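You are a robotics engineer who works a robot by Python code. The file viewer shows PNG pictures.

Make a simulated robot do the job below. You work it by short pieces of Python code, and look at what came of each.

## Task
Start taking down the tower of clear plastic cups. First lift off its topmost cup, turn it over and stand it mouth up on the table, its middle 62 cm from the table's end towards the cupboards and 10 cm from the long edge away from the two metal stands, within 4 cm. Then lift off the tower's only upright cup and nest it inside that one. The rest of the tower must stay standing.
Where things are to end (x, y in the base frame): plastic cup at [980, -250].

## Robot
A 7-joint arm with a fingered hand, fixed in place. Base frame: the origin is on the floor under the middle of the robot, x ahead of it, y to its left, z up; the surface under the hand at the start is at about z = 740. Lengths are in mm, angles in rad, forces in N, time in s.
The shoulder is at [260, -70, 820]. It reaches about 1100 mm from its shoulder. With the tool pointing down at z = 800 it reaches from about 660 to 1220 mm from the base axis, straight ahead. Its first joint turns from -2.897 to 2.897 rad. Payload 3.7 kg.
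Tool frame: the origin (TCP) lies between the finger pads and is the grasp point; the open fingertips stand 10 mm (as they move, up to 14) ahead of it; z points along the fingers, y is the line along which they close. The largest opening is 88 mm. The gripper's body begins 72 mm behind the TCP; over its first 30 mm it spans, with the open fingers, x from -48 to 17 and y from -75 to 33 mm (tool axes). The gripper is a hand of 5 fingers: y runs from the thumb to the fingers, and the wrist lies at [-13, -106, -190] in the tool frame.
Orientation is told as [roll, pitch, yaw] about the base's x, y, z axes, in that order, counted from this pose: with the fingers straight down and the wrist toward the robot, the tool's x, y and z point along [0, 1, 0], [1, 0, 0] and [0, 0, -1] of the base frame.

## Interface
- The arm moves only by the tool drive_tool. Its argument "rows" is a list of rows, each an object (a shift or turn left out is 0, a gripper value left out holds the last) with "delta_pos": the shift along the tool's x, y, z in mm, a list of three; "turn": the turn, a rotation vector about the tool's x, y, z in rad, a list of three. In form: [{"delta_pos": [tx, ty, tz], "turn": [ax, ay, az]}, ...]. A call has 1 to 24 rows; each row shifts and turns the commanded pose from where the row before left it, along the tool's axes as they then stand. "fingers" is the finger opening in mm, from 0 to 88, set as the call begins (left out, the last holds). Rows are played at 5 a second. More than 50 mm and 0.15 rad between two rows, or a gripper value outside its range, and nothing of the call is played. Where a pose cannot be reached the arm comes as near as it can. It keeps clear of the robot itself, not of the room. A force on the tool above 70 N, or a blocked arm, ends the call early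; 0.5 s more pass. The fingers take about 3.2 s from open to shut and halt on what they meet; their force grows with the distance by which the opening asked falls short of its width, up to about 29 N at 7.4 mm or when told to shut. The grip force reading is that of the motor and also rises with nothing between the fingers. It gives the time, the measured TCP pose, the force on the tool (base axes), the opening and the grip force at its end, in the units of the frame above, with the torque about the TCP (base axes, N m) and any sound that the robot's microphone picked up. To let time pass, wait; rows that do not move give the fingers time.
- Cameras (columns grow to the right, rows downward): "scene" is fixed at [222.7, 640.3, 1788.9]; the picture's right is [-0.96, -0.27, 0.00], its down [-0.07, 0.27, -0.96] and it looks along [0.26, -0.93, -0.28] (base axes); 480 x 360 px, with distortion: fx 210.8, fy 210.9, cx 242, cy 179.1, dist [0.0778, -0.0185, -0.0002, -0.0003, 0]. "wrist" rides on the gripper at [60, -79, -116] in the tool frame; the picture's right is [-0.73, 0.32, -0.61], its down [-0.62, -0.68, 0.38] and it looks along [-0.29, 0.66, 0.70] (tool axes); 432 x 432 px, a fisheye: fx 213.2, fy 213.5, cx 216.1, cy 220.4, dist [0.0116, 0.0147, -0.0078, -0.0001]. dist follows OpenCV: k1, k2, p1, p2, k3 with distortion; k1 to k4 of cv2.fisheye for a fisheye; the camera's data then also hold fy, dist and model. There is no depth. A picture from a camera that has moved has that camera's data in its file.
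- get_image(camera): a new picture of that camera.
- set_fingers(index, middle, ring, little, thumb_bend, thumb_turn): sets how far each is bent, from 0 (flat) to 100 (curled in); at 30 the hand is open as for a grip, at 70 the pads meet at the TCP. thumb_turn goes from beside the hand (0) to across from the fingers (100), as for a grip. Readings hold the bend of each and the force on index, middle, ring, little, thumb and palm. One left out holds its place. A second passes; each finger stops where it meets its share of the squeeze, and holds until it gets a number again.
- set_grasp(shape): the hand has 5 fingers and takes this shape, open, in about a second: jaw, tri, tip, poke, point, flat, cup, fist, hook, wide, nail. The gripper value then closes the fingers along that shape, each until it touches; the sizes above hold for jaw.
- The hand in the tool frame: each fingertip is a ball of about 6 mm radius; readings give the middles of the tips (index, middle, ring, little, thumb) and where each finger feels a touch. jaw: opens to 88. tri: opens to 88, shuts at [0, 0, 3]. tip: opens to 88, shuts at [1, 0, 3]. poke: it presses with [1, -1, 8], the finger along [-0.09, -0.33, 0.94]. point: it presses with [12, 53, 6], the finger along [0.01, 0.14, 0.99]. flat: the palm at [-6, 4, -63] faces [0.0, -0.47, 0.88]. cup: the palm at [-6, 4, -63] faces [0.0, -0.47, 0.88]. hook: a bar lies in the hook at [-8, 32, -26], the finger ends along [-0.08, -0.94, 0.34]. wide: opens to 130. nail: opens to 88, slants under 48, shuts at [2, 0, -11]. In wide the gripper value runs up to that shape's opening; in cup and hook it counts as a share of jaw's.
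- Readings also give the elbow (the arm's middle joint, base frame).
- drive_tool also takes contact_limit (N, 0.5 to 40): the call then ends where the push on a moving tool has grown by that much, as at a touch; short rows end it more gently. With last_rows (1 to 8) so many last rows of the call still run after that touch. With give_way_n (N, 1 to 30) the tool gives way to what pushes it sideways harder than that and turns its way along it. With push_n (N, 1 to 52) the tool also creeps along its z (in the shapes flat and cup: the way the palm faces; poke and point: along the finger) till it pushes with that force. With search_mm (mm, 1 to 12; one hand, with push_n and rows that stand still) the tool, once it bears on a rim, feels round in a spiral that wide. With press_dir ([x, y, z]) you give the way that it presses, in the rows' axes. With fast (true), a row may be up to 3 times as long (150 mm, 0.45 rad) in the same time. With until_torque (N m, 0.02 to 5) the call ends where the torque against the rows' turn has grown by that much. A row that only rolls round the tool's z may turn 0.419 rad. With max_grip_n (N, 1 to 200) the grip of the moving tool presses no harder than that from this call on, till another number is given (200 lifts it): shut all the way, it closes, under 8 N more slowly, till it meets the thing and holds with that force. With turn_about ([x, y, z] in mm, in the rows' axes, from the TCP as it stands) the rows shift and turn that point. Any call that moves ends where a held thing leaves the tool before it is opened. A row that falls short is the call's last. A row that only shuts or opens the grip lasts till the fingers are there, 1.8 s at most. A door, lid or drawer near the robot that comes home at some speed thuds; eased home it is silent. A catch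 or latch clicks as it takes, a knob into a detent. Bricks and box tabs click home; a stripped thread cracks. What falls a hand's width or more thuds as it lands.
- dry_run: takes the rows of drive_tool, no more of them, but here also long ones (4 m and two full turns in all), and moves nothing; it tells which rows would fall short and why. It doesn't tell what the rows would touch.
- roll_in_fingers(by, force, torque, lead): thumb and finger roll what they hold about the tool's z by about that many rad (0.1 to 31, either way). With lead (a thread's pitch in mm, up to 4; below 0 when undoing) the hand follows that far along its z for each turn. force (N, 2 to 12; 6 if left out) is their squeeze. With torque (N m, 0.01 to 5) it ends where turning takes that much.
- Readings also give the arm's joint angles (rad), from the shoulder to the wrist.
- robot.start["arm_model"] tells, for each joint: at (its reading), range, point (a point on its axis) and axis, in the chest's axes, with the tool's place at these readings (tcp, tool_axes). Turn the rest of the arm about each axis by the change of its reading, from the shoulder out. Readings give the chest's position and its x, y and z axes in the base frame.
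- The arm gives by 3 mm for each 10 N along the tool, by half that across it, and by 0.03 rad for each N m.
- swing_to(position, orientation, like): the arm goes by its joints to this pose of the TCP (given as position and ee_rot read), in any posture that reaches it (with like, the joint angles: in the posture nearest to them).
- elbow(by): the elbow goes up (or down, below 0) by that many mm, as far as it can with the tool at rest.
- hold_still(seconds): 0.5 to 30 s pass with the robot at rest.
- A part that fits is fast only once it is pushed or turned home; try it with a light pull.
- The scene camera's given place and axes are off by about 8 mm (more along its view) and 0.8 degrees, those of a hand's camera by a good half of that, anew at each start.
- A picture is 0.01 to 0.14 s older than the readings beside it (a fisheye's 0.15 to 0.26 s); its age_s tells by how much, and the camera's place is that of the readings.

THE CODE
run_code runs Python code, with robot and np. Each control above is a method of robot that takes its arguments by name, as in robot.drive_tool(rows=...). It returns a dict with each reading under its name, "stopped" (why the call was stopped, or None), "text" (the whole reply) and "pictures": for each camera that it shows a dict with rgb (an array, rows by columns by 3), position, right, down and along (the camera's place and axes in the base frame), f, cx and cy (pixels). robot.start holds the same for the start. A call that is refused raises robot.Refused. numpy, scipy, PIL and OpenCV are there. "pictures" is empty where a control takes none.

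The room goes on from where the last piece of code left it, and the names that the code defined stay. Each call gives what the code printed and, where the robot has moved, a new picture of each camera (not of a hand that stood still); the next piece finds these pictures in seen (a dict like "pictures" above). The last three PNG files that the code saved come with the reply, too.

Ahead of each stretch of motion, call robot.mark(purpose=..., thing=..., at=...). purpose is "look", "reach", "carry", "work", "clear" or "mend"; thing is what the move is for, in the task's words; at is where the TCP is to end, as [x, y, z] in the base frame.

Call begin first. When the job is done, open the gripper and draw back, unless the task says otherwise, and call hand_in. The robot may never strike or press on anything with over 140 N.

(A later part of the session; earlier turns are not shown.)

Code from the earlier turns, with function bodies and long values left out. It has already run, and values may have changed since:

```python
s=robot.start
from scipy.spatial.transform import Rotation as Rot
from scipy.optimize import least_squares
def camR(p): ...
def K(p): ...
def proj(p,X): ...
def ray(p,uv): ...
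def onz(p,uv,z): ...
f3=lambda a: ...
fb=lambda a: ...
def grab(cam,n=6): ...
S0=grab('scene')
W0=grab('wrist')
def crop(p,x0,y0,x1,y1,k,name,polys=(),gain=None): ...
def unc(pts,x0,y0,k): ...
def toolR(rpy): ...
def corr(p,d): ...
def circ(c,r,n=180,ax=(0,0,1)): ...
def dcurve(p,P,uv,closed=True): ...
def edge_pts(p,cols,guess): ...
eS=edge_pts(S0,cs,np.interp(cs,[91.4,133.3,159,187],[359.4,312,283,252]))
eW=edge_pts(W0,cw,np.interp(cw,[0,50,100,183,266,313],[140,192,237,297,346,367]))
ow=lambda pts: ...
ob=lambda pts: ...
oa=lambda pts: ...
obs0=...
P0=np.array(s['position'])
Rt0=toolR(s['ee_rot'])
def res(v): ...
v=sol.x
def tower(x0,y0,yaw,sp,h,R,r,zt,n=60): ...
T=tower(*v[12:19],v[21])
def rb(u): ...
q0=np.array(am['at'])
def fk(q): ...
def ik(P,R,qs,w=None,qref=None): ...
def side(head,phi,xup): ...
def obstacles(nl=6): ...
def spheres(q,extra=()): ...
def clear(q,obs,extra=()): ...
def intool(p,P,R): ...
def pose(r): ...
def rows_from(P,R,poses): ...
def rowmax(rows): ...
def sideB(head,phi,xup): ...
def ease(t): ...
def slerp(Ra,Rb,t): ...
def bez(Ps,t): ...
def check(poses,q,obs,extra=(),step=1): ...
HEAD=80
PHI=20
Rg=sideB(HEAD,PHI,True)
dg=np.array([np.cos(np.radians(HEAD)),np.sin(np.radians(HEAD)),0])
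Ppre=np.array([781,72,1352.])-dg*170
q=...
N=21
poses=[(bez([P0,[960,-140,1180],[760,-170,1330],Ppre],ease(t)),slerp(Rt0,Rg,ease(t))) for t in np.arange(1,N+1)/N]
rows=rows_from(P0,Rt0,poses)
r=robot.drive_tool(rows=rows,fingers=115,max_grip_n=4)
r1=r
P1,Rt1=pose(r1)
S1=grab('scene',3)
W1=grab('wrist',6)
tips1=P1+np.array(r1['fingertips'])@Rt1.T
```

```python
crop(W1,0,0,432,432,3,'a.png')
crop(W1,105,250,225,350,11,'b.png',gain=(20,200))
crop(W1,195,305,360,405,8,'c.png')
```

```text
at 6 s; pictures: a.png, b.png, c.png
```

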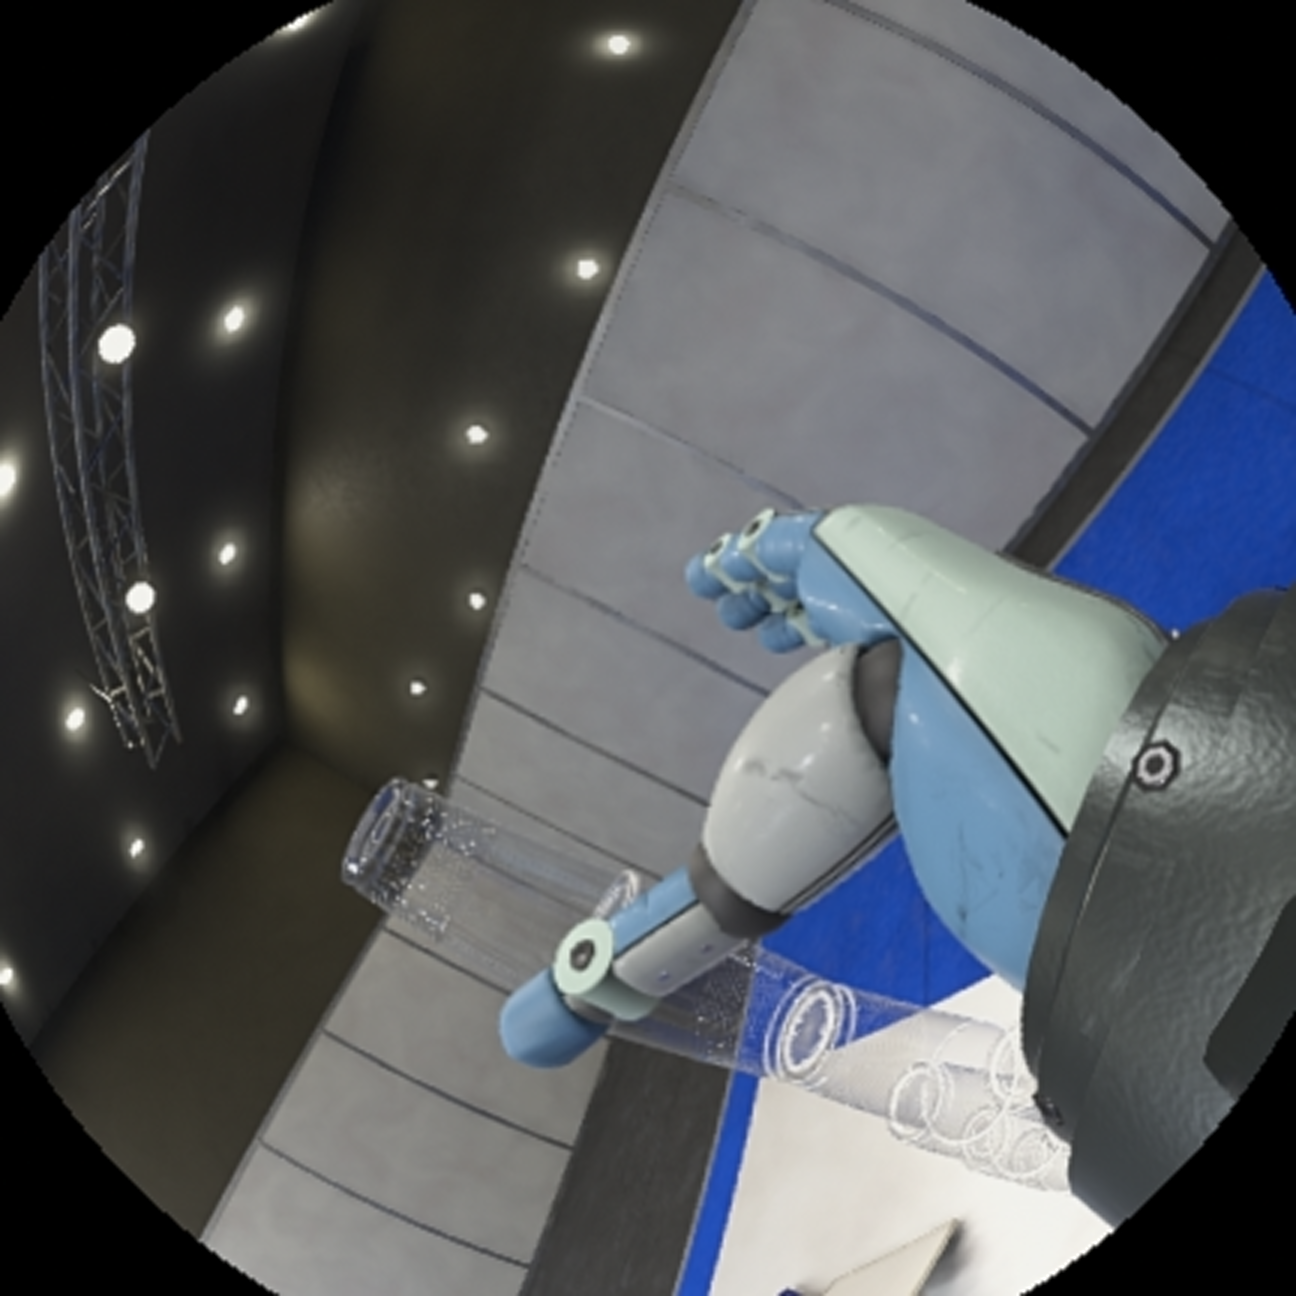

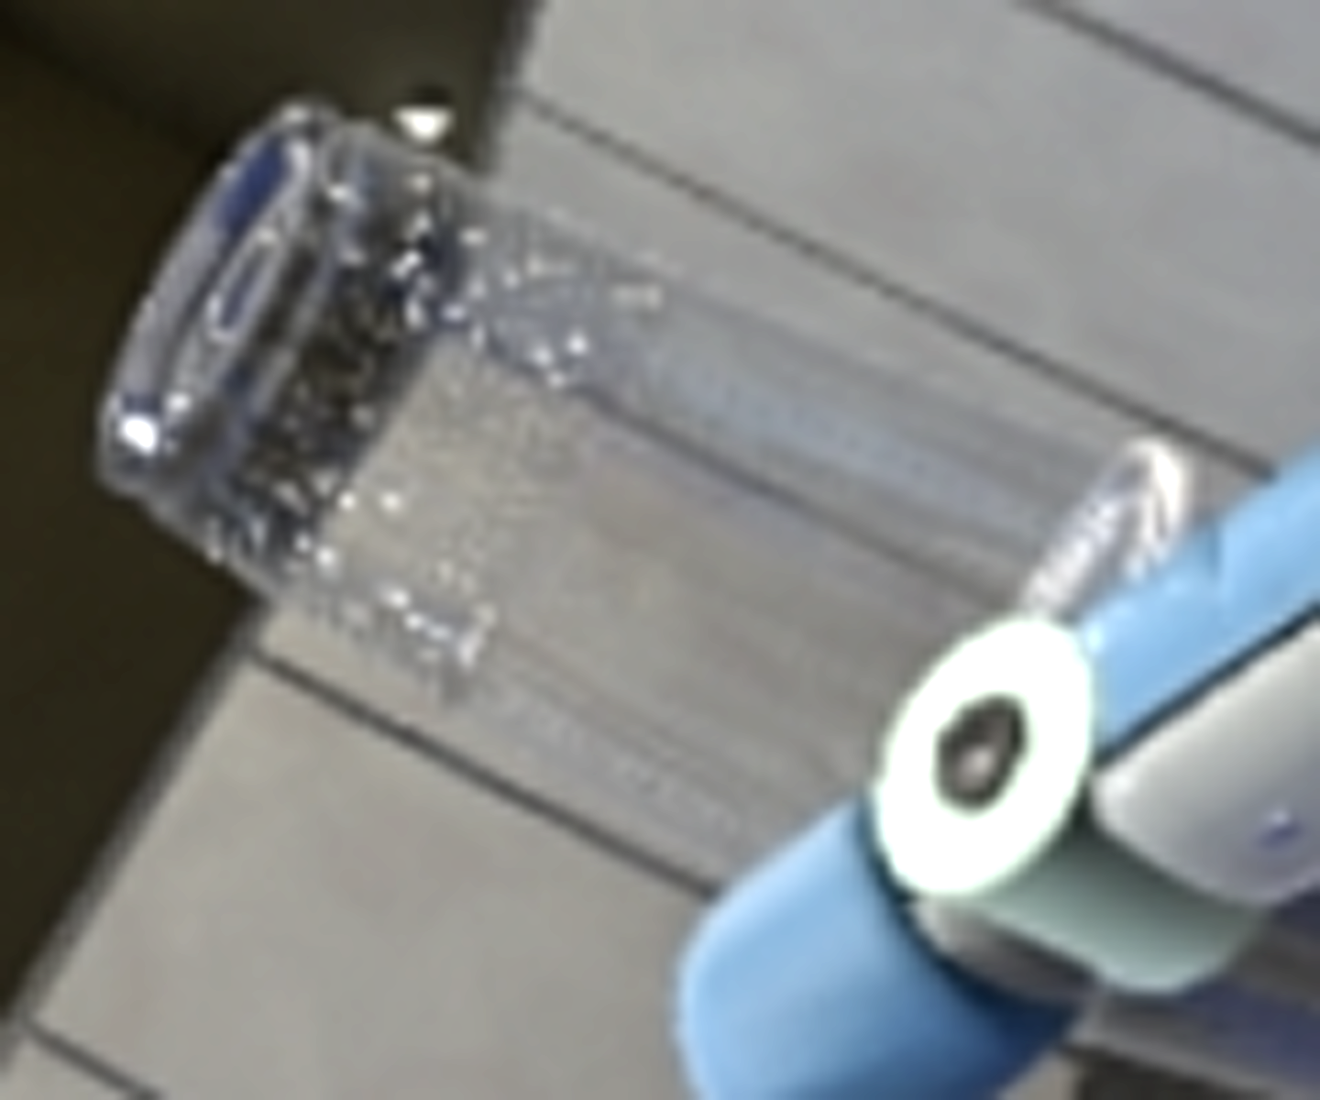

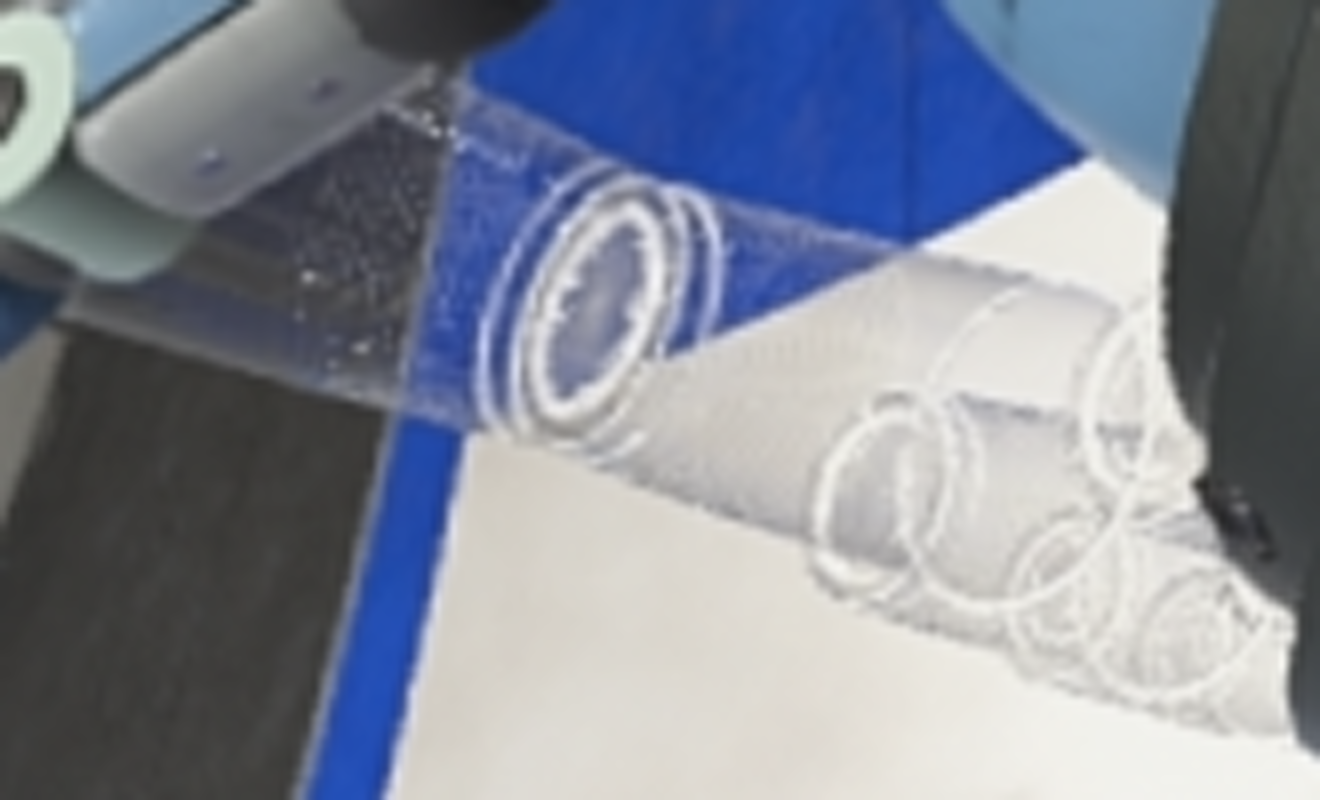

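```python
from scipy.ndimage import map_coordinates
def seam(p,a,b,n=12,w=4):
    ra,rb_=ray(p,[a,b]);g=p['fl'].mean(2);out=[]
    for t in np.linspace(0,1,n):
        u=proj(p,p['position']+1000*(ra+(rb_-ra)*t))[0];u2=proj(p,p['position']+1000*(ra+(rb_-ra)*(t+.01)))[0]
        d=(u2-u)/np.linalg.norm(u2-u);nn=np.array([-d[1],d[0]]);ss=np.arange(-w,w+.01,.25)
        pr=np.mean([map_coordinates(g,(u+k*d+ss[:,None]*nn).T[::-1],order=1) for k in(-2,-1,0,1,2)],0)
        pr=np.linspace(pr[0],pr[-1],len(pr))-pr
        if pr.max()<8: continue
        ww=np.clip(pr-.4*pr.max(),0,None);out.append(u+nn*(ss*ww).sum()/ww.sum())
    return np.array(out)
V=dict(S0=S0,W0=W0,S1=S1,W1=W1)
seams=[('W1',seam(W1,*f3(x))) for x in ([(860,12),(1200,232)],[(800,248),(1078,423)],[(495,695),(695,797)],[(335,1037),(560,1143)],[(272,1147),(520,1262)],[(550,578),(750,685)])]
seams+=[('W0',seam(W0,*f3(x),w=6)) for x in ([(540,203),(690,12)],[(725,363),(1050,98)])]
seams+=[('S1',seam(S1,*f3(x))) for x in ([(45,280),(175,720)],[(788,215),(781,540)],[(611,225),(628,530)],[(302,305),(362,625)],[(1032,400),(1021,580)])]
def vres(p,uv):
    r=ray(p,uv);az=np.arctan2(r[:,1],r[:,0]);return (az-az.mean())*np.hypot(r[:,0],r[:,1])*213
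for cam in 'WS':
    so=least_squares(lambda d:np.concatenate([vres(corr(V[c],np.r_[0,0,0,d]),uv)/.3 for c,uv in seams if c[0]==cam]+[d/.014]),np.zeros(3),loss='soft_l1')
    print(cam,so.x*1000,np.sqrt(np.diag(np.linalg.inv(so.jac.T@so.jac)))*1000,so.fun.std())
def conedist(p,uv,c,ax,rb,rt,h):
    r=ray(p,uv);ss=np.linspace(-15,h+15,200);ax=np.array(ax,float);o=[]
    ts=np.arange(40,1400,.5)
    for d in r:
        X=p['position']+ts[:,None]*d-c;a=X@ax;rad=np.linalg.norm(X-a[:,None]*ax,axis=1)-(rb+(rt-rb)*a/h)
        i=np.clip(rad.argmin(),1,len(ts)-2);y0,y1,y2=rad[i-1:i+2];den=y0-2*y1+y2;dd=.5*(y0-y2)/den
        o.append((y1-.25*(y0-y2)*dd)/(ts[i]+.5*dd)*213)
    return np.array(o)
wb=lambda q:unc(q,105,250,11);wc=lambda q:unc(q,195,305,8);sc=lambda q:unc(q,120,200,11)
# rings: view, cup id, which ring
rings=[('W0','b0','rim',obs0[0][4]),('W0','b1','rim',obs0[1][4]),('W0','c0','rim',obs0[2][4]),('S0','b0','rim',obs0[7][4]),('S0','m','rim',obs0[6][4]),
('S1','top','joint',sc([(152,535),(185,485),(250,452),(320,440),(375,448),(398,475),(370,520),(300,558),(230,573),(175,565)])),
('W1','m','rim',wc([(1020,292),(965,335),(925,400),(902,480),(910,550),(940,592),(990,607),(1050,590),(1100,545),(1135,480),(1150,410)])),
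('W1','up','foot',wc([(632,208),(590,240),(552,300),(535,365),(555,410),(600,385),(640,320),(660,250)])),
('W1','top','joint',wb([(1158,455)])),
('W1','d1','foot',wc([(893,414),(850,440),(820,510),(830,565),(870,580)]))]
sil=[('W1','top',wb([(380,130),(465,172),(660,268),(850,350),(1050,440),(160,522),(255,590),(450,705),(650,815)])),
('W1','up',wc([(480,87),(530,120),(580,150),(80,322),(200,358),(300,385),(380,407),(450,427)])),
('W1','m',wc([(740,203),(820,225),(890,242),(1000,268),(660,485),(730,515),(790,537)]))]
CT=np.array([60,-79.4,-116.4]);RT=camR(intool(W0,P0,Rt0))*.5+camR(intool(W1,P1,Rt1))*.5
def pose_cam(p):
    R=camR(p)@RT.T;u,_,vt=np.linalg.svd(R);R=u@vt;return p['position']-R@CT,R
def tipsw(p,r):
    P,R=pose_cam(p);return P+np.array(r['fingertips'])@R.T
t0=tipsw(W0,s);t1=tipsw(W1,r1)
pts=[('S0',t0[4],ob([312,832]),1.5),('S0',t0[0],ob([95,805]),1),('W0',t0[4],f3([545,962]),2.5),('W0',t0[0],f3([672,620]),1.5),('W0',t0[1],f3([706,652]),1.5),
('W1',t1[4],f3([540,1027]),2.5),('W1',t1[0],f3([705,578]),1.5),('W1',t1[1],f3([737,610]),1.5),('W1',t1[2],f3([777,634]),1.5),
('S1',t1[0],sc([500,168]),.8),('S1',t1[1],sc([490,202]),.8),('S1',t1[2],sc([490,236]),.8),('S1',t1[3],sc([526,270]),.8),('S1',t1[4],sc([760,238]),.8)]
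names='x y yaw sp h R rb rt rf xe ye zt ye2 tx ty ux uy'.split()
def cups(g):
    def at(k,l): return np.array([g['x']-np.sin(g['yaw'])*g['sp']*k,g['y']+np.cos(g['yaw'])*g['sp']*k,g['zt']+l*g['h']])
    dn=np.array([0,0,-1.])
    return dict(b0=(at(-1.5,1),dn),b1=(at(-.5,1),dn),c0=(at(-1,2),dn),d1=(at(.5,3),dn),d0=(at(-.5,3),dn),m=(at(0,4),dn),up=(at(0,4)+[g['ux'],g['uy'],0],-dn),top=(at(0,6)+[g['tx'],g['ty'],0],dn))
def ring(g,cid,t,n=180):
    c,a=cups(g)[cid];s_,r_=dict(rim=(g['h']-1.2,g['R']),joint=(g['h'],g['R']),foot=(0,g['rf']),edge=(1,g['rb']))[t]
    return circ(c+a*s_,r_,n)
def res2(u,parts=False):
    g=dict(zip(names,u[12:]));C={k:corr(p,u[:6] if k[0]=='S' else u[6:12]) for k,p in V.items()};cu=cups(g)
    o=[u[:3]/[8,8,14],u[3:6]/.014,u[6:9]/5,u[9:12]/.008,[(g['zt']-740)/3,(g['xe']-1080)/4,(g['ye']+870)/6,g['tx']/1,g['ty']/1,g['ux']/1,g['uy']/1]]
    o+=[vres(C[c],uv)/.4 for c,uv in seams]
    o+=[dcurve(C[c],ring(g,cid,t),uv)/(.6 if cid in('top','up','m') else 1) for c,cid,t,uv in rings]
    o+=[conedist(C[c],uv,*cu[cid],g['rb'],g['rt'],g['h'])/.6 for c,cid,uv in sil]
    o+=[(proj(C[c],X)[0]-uv)/sg for c,X,uv,sg in pts]
    L=np.c_[np.full(100,g['xe']),np.linspace(-900,1000,100),np.full(100,g['zt'])]
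    L2=np.c_[np.linspace(300,1100,50),np.full(50,g['ye2']),np.full(50,g['zt'])]
    o+=[dcurve(C['S0'],L[:58],eS,False)/.5,dcurve(C['W0'],L,eW,False)/.5,dcurve(C['W1'],L[45:],wc([(1085,160),(920,247),(720,335)]),False)/.5,dcurve(C['W1'],L2,wc([(465,440),(385,795)]),False)/.5]
    cn=[g['xe'],g['ye'],g['zt']]
    o+=[(proj(C['W0'],cn)[0]-f3([940,1102]))/.7,(proj(C['S1'],cn)[0]-sc([862,425]))/.7]
    return o if parts else np.concatenate(o)
u=np.r_[np.zeros(12),781,72,0,86,115,38,27,36,21,1080,-870,740,900,0,0,0,0]
def fit(u):
    so=least_squares(res2,u,x_scale=np.r_[[5]*3,[.01]*3,[5]*3,[.01]*3,3,3,.02,np.ones(len(names)-3)],loss='soft_l1',f_scale=1.5)
    u=so.x;sd=np.sqrt(np.diag(np.linalg.inv(so.jac.T@so.jac)))
    print('cost',2*so.cost,len(so.fun));print(u[:12],sd[:12],sep='\n');print({n:(round(float(a),2),round(float(b),2)) for n,a,b in zip(names,u[12:],sd[12:])})
    return u,dict(zip(names,u[12:]))
u,g=fit(u)
for x in res2(u,True)[5+len(seams):]:print(np.round(x,1))
def model(g,n=60): return [(ring(g,c,t,n),col) for c in cups(g) for t,col in(('rim',(255,0,0)),('foot',(0,200,0)),('edge',(255,128,0)))]
crop(corr(W1,u[6:12]),100,170,370,410,5,'b.png',model(g)+[(t1,(255,255,0))])
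crop(corr(S1,u[:6]),120,200,240,300,11,'c.png',model(g)+[(t1,(255,255,0)),(fk(r1['joint angles'])[2],(255,0,0)),(W1['position'][None],(255,0,255))])
```

```text
W [ 5.756 10.454 -6.843] [10.094  5.414  1.787] 0.4232583155826925
S [-0.573 -2.398 10.1  ] [ 4.157 13.99   4.59 ] 1.7385764437406108
cost 180.41918613868114 320
[-6.025 11.403 -2.191  0.001 -0.007  0.008  2.212  3.884  5.439 -0.006  0.005 -0.007]
[3.953 3.5   6.178 0.003 0.004 0.002 0.721 0.803 1.34  0.003 0.002 0.001]
{'x': (781.91, 1.14), 'y': (63.36, 1.19), 'yaw': (0.04, 0.01), 'sp': (79.08, 1.15), 'h': (115.51, 0.45), 'R': (37.3, 0.35), 'rb': (27.89, 0.44), 'rt': (34.94, 0.67), 'rf': (20.39, 0.55), 'xe': (1083.05, 1.68), 'ye': (-871.15, 4.71), 'zt': (738.99, 1.9), 'ye2': (970.61, 6.47), 'tx': (-0.06, 0.61), 'ty': (-1.12, 1.03), 'ux': (-0.12, 0.54), 'uy': (-0.37, 0.81)}
[ 0.1  0.4  0.1 -0.   0.3  0.4 -0.  -0.4 -0.3]
[ 3.9  2.7  1.2 -0.4 -2.1 -3.4 -4.1 -4.2]
[-1.3 -0.4 -0.2 -0.2  0.2  0.9]
[-1.1 -0.8 -0.3  0.3  1.2 -1. ]
[-0.8 -0.4  0.1  0.3  0.6 -0.5 -0.8]
[-0.8  0.   0.4  0.5  0.8  1.1  0.6  0.5  0.4 -0.1]
[-0.7 -0.6 -0.6  0.   0.3  0.3  0.   0.4  0.6  0.3  0.2]
[ 0.9 -1.5 -1.3 -0.5 -0.2 -1.8 -1.6  0.5]
[0.9]
[0.2 1.7 2.6 2.7 1. ]
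[ 0.3  0.2 -0.5 -0.2 -0.9 -0.   0.6 -0.5 -1.5]
[ 1.6  0.  -1.1  1.2  0.6 -0.  -0.1  0.2]
[ 0.2  0.3  0.6  1.  -1.4 -0.4 -0.1]
[1.4 0.4]
[0.9 0.3]
[-0.9 -0.2]
[ 0.1 -0.6]
[ 0.1 -1.4]
[-1.1  0.6]
[ 0.4 -0.5]
[ 0.5 -0.8]
[ 0.6 -1. ]
[ 0.9 -0. ]
[ 1.3 -0.2]
[ 1.1 -0.3]
[ 0.9 -0.4]
[-1.  -0.1]
[ 0.6  0.5  0.3  0.1  0.1 -0.1 -0.2 -0.3]
[-0.4 -0.5 -0.3  0.1  0.   0.2  0.3  0.7  0.6]
[-0.2 -0.7  0.1]
[ 0.1 -0.1]
[ 0.3 -0.1]
[-0.4  0.5]
at 6 s; pictures: b.png, c.png
```

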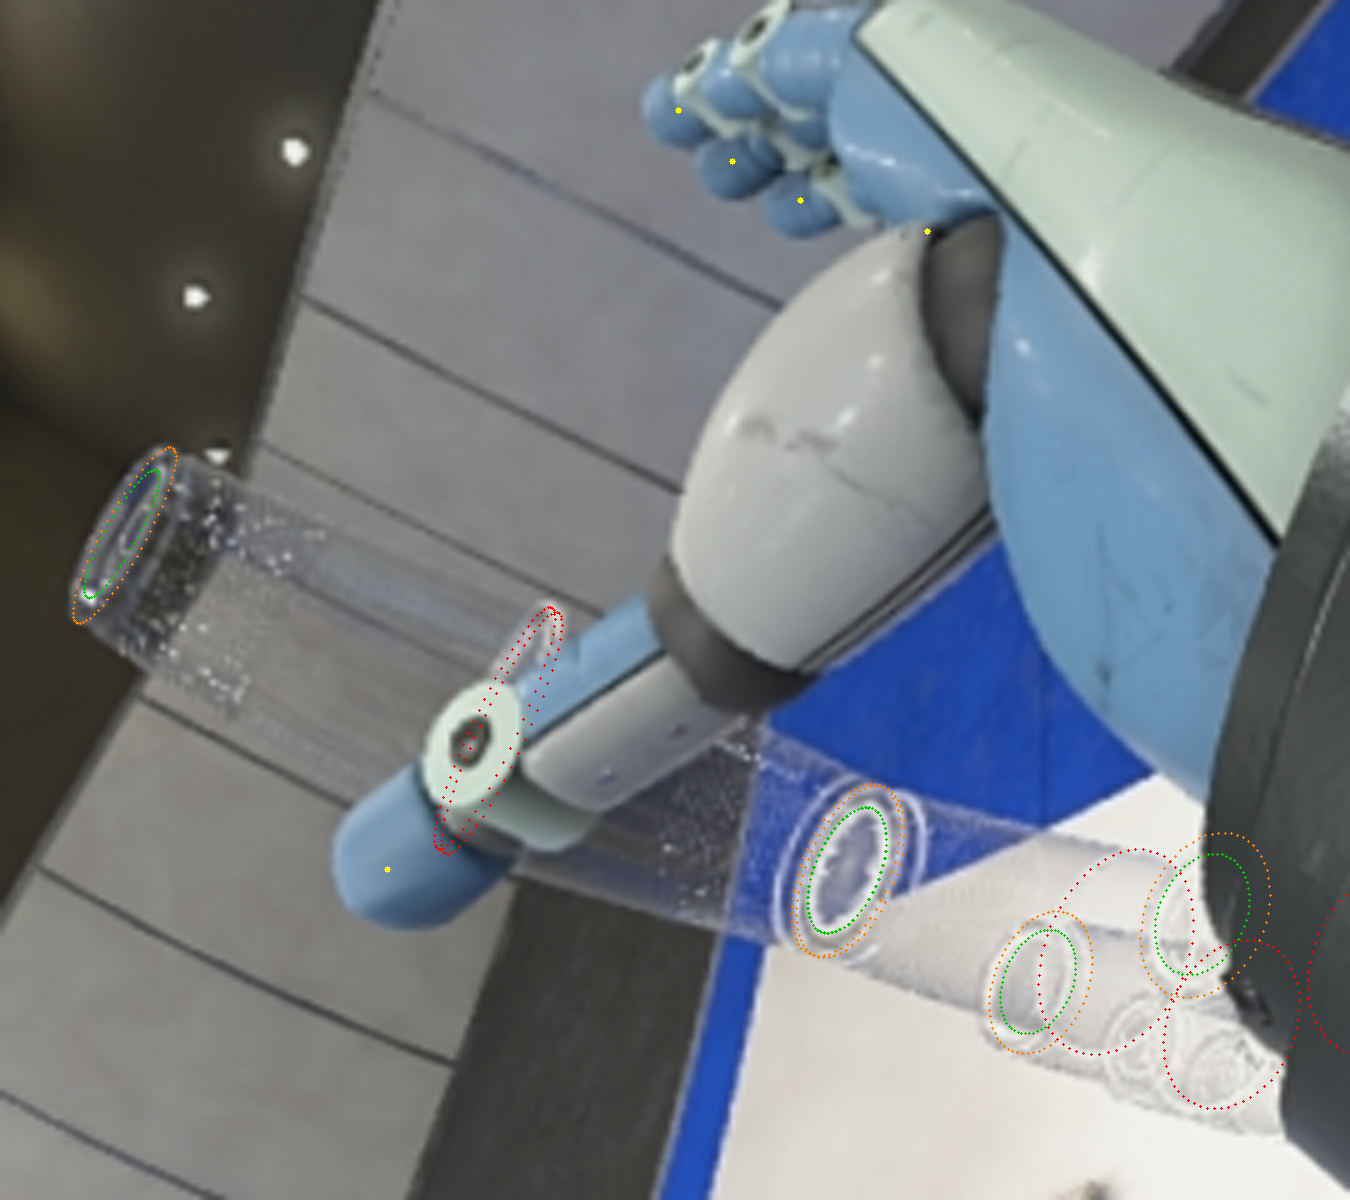

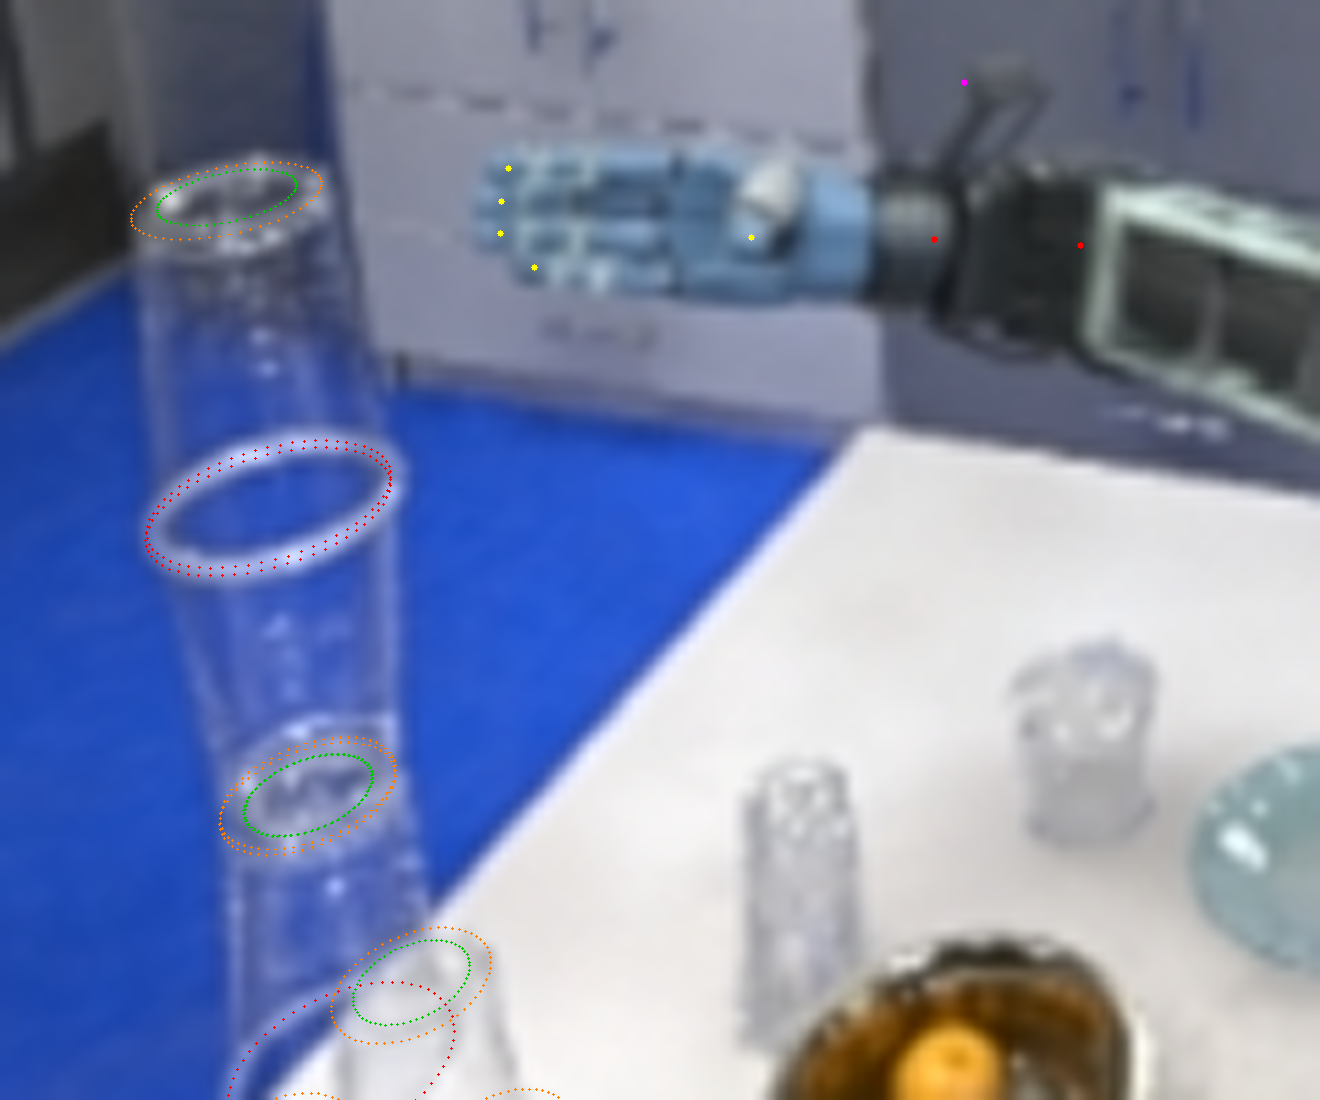

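```python
free=['b0','b1','c0','d1']
names=names[:17]+[c+a for c in free for a in 'xy']
_cups=cups
def cups(g):
    o=_cups(g)
    for c in free:o[c]=(o[c][0]+[g[c+'x'],g[c+'y'],0],o[c][1])
    return o
_res2=res2
def res2(u,parts=False):
    o=_res2(u,True)+[u[29:37]/4]
    return o if parts else np.concatenate(o)
_ring=ring
def ring(g,cid,t,n=180):
    if t=='edge':
        c,a=cups(g)[cid];return circ(c+a*1,g['rb']-1,n)
    return _ring(g,cid,t,n)
rings+=[('W1','top','edge',wb([(290,100),(225,170),(160,280),(110,390),(100,470)])),('S1','top','edge',sc([(143,215),(165,185),(215,165),(260,157),(315,168),(328,190)]))]
sil+=[('S1','top',sc([(140,260),(147,340),(158,450),(345,240),(368,330),(385,410)])),('S1','up',sc([(178,620),(205,720),(397,560),(395,660)]))]
u=np.r_[u[:29],np.zeros(8)]
u,g=fit(u)
for x in res2(u,True)[5+len(seams):5+len(seams)+len(rings)+len(sil)]:print(np.round(x,1))
Wc=corr(W1,u[6:12]);Pc,Rc=pose_cam(W1);print(Pc,P1)
pl=[]
for back,col in((90,(255,0,0)),(50,(0,255,0)),(3,(255,255,0))):
    sh=np.array([g['x'],g['y'],1354])-dg*back-Pc
    pl+=[(ring(g,c,t,60)-sh,col) for c,t in(('top','edge'),('top','joint'),('up','edge'))]
crop(Wc,0,0,432,432,3,'a.png',pl)
```

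```text
cost 121.43045140388939 349
[-3.089  6.738  2.888 -0.002 -0.01   0.006  2.333  2.818  1.559 -0.007  0.003 -0.007]
[3.712 2.872 5.607 0.003 0.004 0.002 0.702 0.803 1.319 0.003 0.003 0.001]
{'x': (778.92, 1.09), 'y': (59.24, 1.15), 'yaw': (0.04, 0.03), 'sp': (74.84, 2.51), 'h': (115.82, 0.38), 'R': (37.32, 0.33), 'rb': (27.86, 0.4), 'rt': (34.79, 0.61), 'rf': (19.95, 0.54), 'xe': (1081.25, 1.61), 'ye': (-870.47, 4.69), 'zt': (739.66, 1.96), 'ye2': (971.19, 6.61), 'tx': (-0.23, 0.55), 'ty': (-0.71, 0.82), 'ux': (-0.45, 0.5), 'uy': (-0.41, 0.71), 'b0x': (0.43, 3.18), 'b0y': (-0.42, 3.36), 'b1x': (-0.21, 1.67), 'b1y': (11.83, 1.74), 'c0x': (-0.59, 2.22), 'c0y': (0.51, 2.37), 'd1x': (-0.11, 1.73), 'd1y': (9.87, 2.58)}
[ 0.   0.3 -0.1 -0.2  0.2  0.4  0.1 -0.2 -0. ]
[ 0.2  0.  -0.1  0.  -0.1 -0.2 -0.  -0.2]
[-0.2  0.3  0.2 -0.3 -0.2  0.1]
[-0.4 -0.2 -0.3 -0.1  0.5 -0.6]
[-0.  -0.1  0.   0.  -0.4 -0.9 -0.8]
[ 0.1  0.1  0.2 -0.1 -0.1  0.1  0.3  0.6  0.9  0.7]
[-0.7 -0.4 -0.3  0.4  0.7  0.5 -0.   0.1  0.1 -0.3 -0.4]
[ 1.2 -1.5 -1.3 -0.5  0.2 -1.3 -1.3  0.9]
[0.1]
[0.4 0.5 0.4 0.4 0.4]
[-1.1 -0.3  0.3  0.  -0. ]
[-0.3  0.1  0.2  0.3 -0.3  1. ]
[ 0.2  0.  -0.6 -0.2 -0.9 -0.2  0.4 -0.6 -1.6]
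[ 1.5 -0.1 -1.2  1.3  0.6 -0.  -0.1  0.1]
[-0.2 -0.1  0.3  0.7 -1.2 -0.2  0.1]
[ 0.1 -0.  -0.3  0.5  1.   1. ]
[ 0.4  0.   0.4 -0.4]
[ 749.294  -97.308 1353.76 ] [ 750.7  -96.8 1353.6]
at 6 s; pictures: a.png
```

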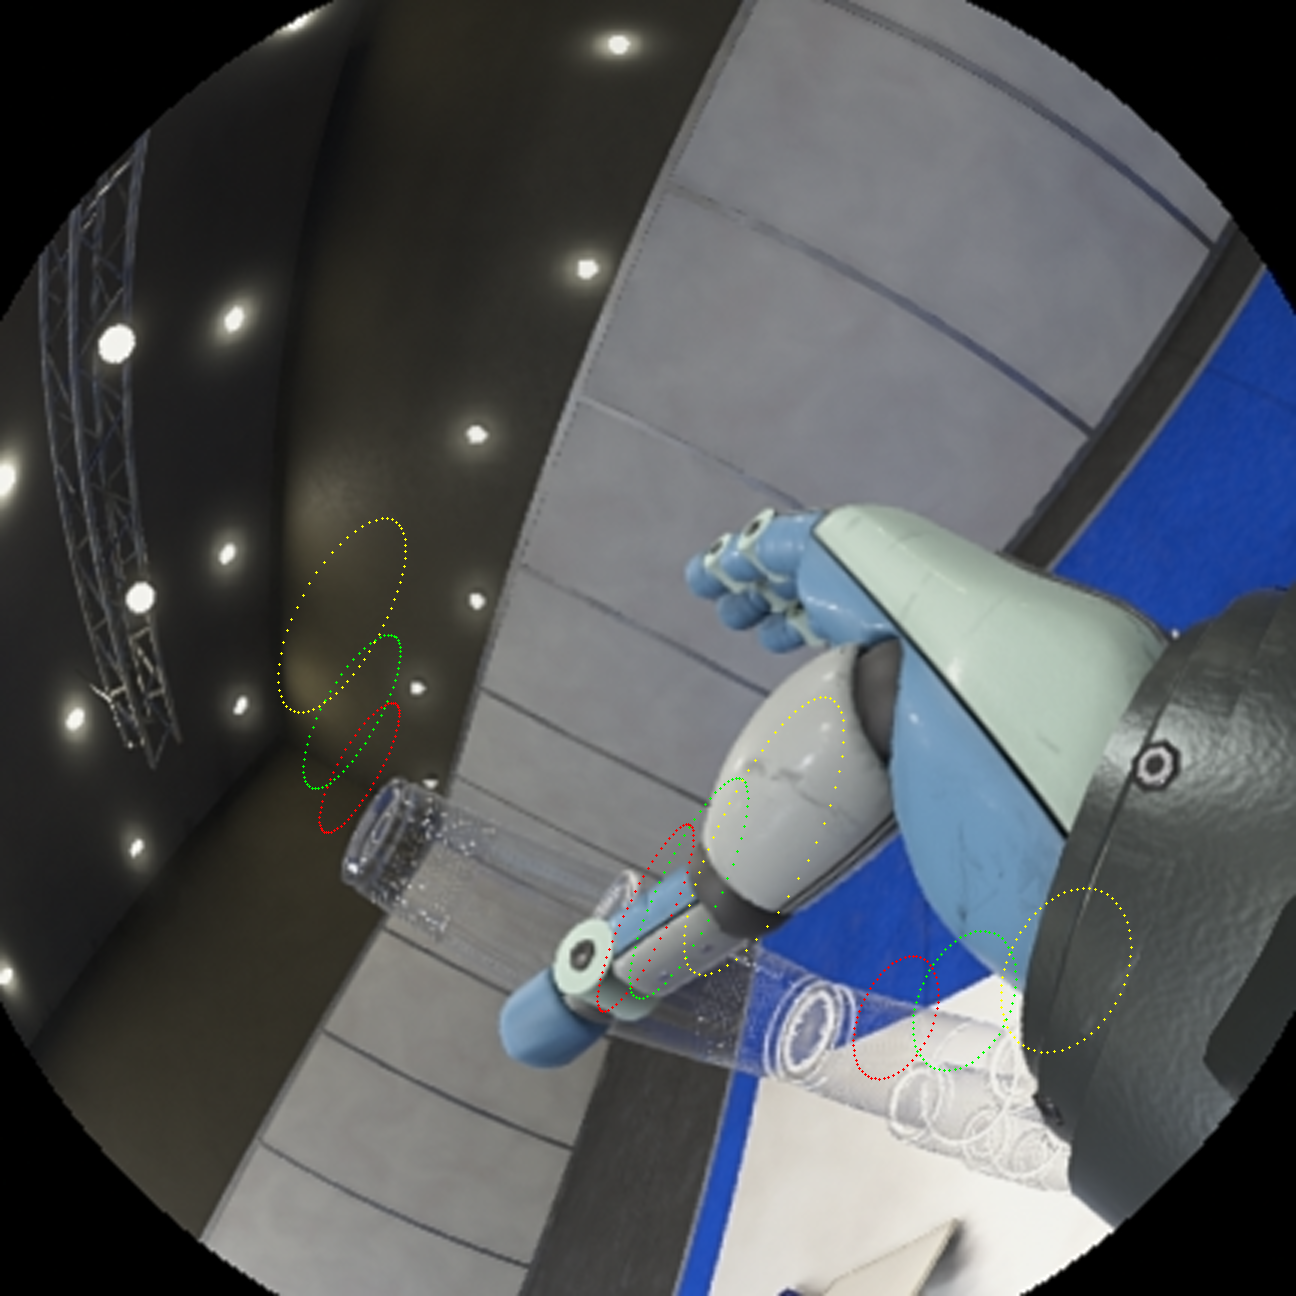

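```python
def line(Pa,Ra,Pb,Rb,n): return [(Pa+(np.array(Pb)-Pa)*ease(t),slerp(Ra,Rb,ease(t))) for t in np.arange(1,n+1)/n]
tgt=np.array([778.7,58.6,1350])
robot.mark(purpose='reach',thing='topmost cup of the tower',at=tgt.tolist())
r2=robot.drive_tool(rows=rows_from(Pc,Rc,line(Pc,Rc,tgt-dg*45,Rg,7)));print(r2['text'])
S2=grab('scene',3);W2=grab('wrist',6);Pc,Rc=pose_cam(W2);print(Pc);t2=tipsw(W2,r2)
crop(corr(W2,u[6:12]),90,170,360,400,5,'a.png',model(g)+[(t2,(255,255,0))])
crop(W2,90,195,260,345,8,'b.png',gain=(10,210))
crop(corr(S2,u[:6]),120,200,220,300,12,'c.png',model(g)+[(t2,(255,255,0))])
```

```text
time: 7.9
position: [770.8, 14.4, 1348.9]
ee_rot: [1.92, -0.002, -0.177]
ft_force: [0.4, -0.4, 0.8]
moment: [-0.01, -0.02, -0.03]
opening: 117.4
grasp_force: 0.0
shape: wide
bend: [20.0, 21.0, 18.0, 10.0, 0.0, 100.0]
finger forces: [0.0, 0.1, 0.0, 0.0, 0.1, 0.0]
fingertips: [[4.5, 62.6, -6.0], [-9.2, 63.2, -5.7], [-23.2, 64.4, -9.1], [-38.1, 59.9, -27.0], [-0.5, -63.9, -6.8]]
joint angles: [0.447, -0.169, 0.229, 1.869, 2.028, 1.025, -0.127]
elbow: [228.7, -43.1, 1287.8]
joints allow a turn about the tool's z of: [2.967, -2.793]
chest position: [260.1, -0.6, 819.1]
chest axes: [[1.0, 0.0, -0.0009], [0.0, 1.0, 0.0003], [0.0009, -0.0003, 1.0]]
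[ 771.439   15.225 1350.493]
at 8 s; pictures: scene, wrist, a.png, b.png, c.png
```

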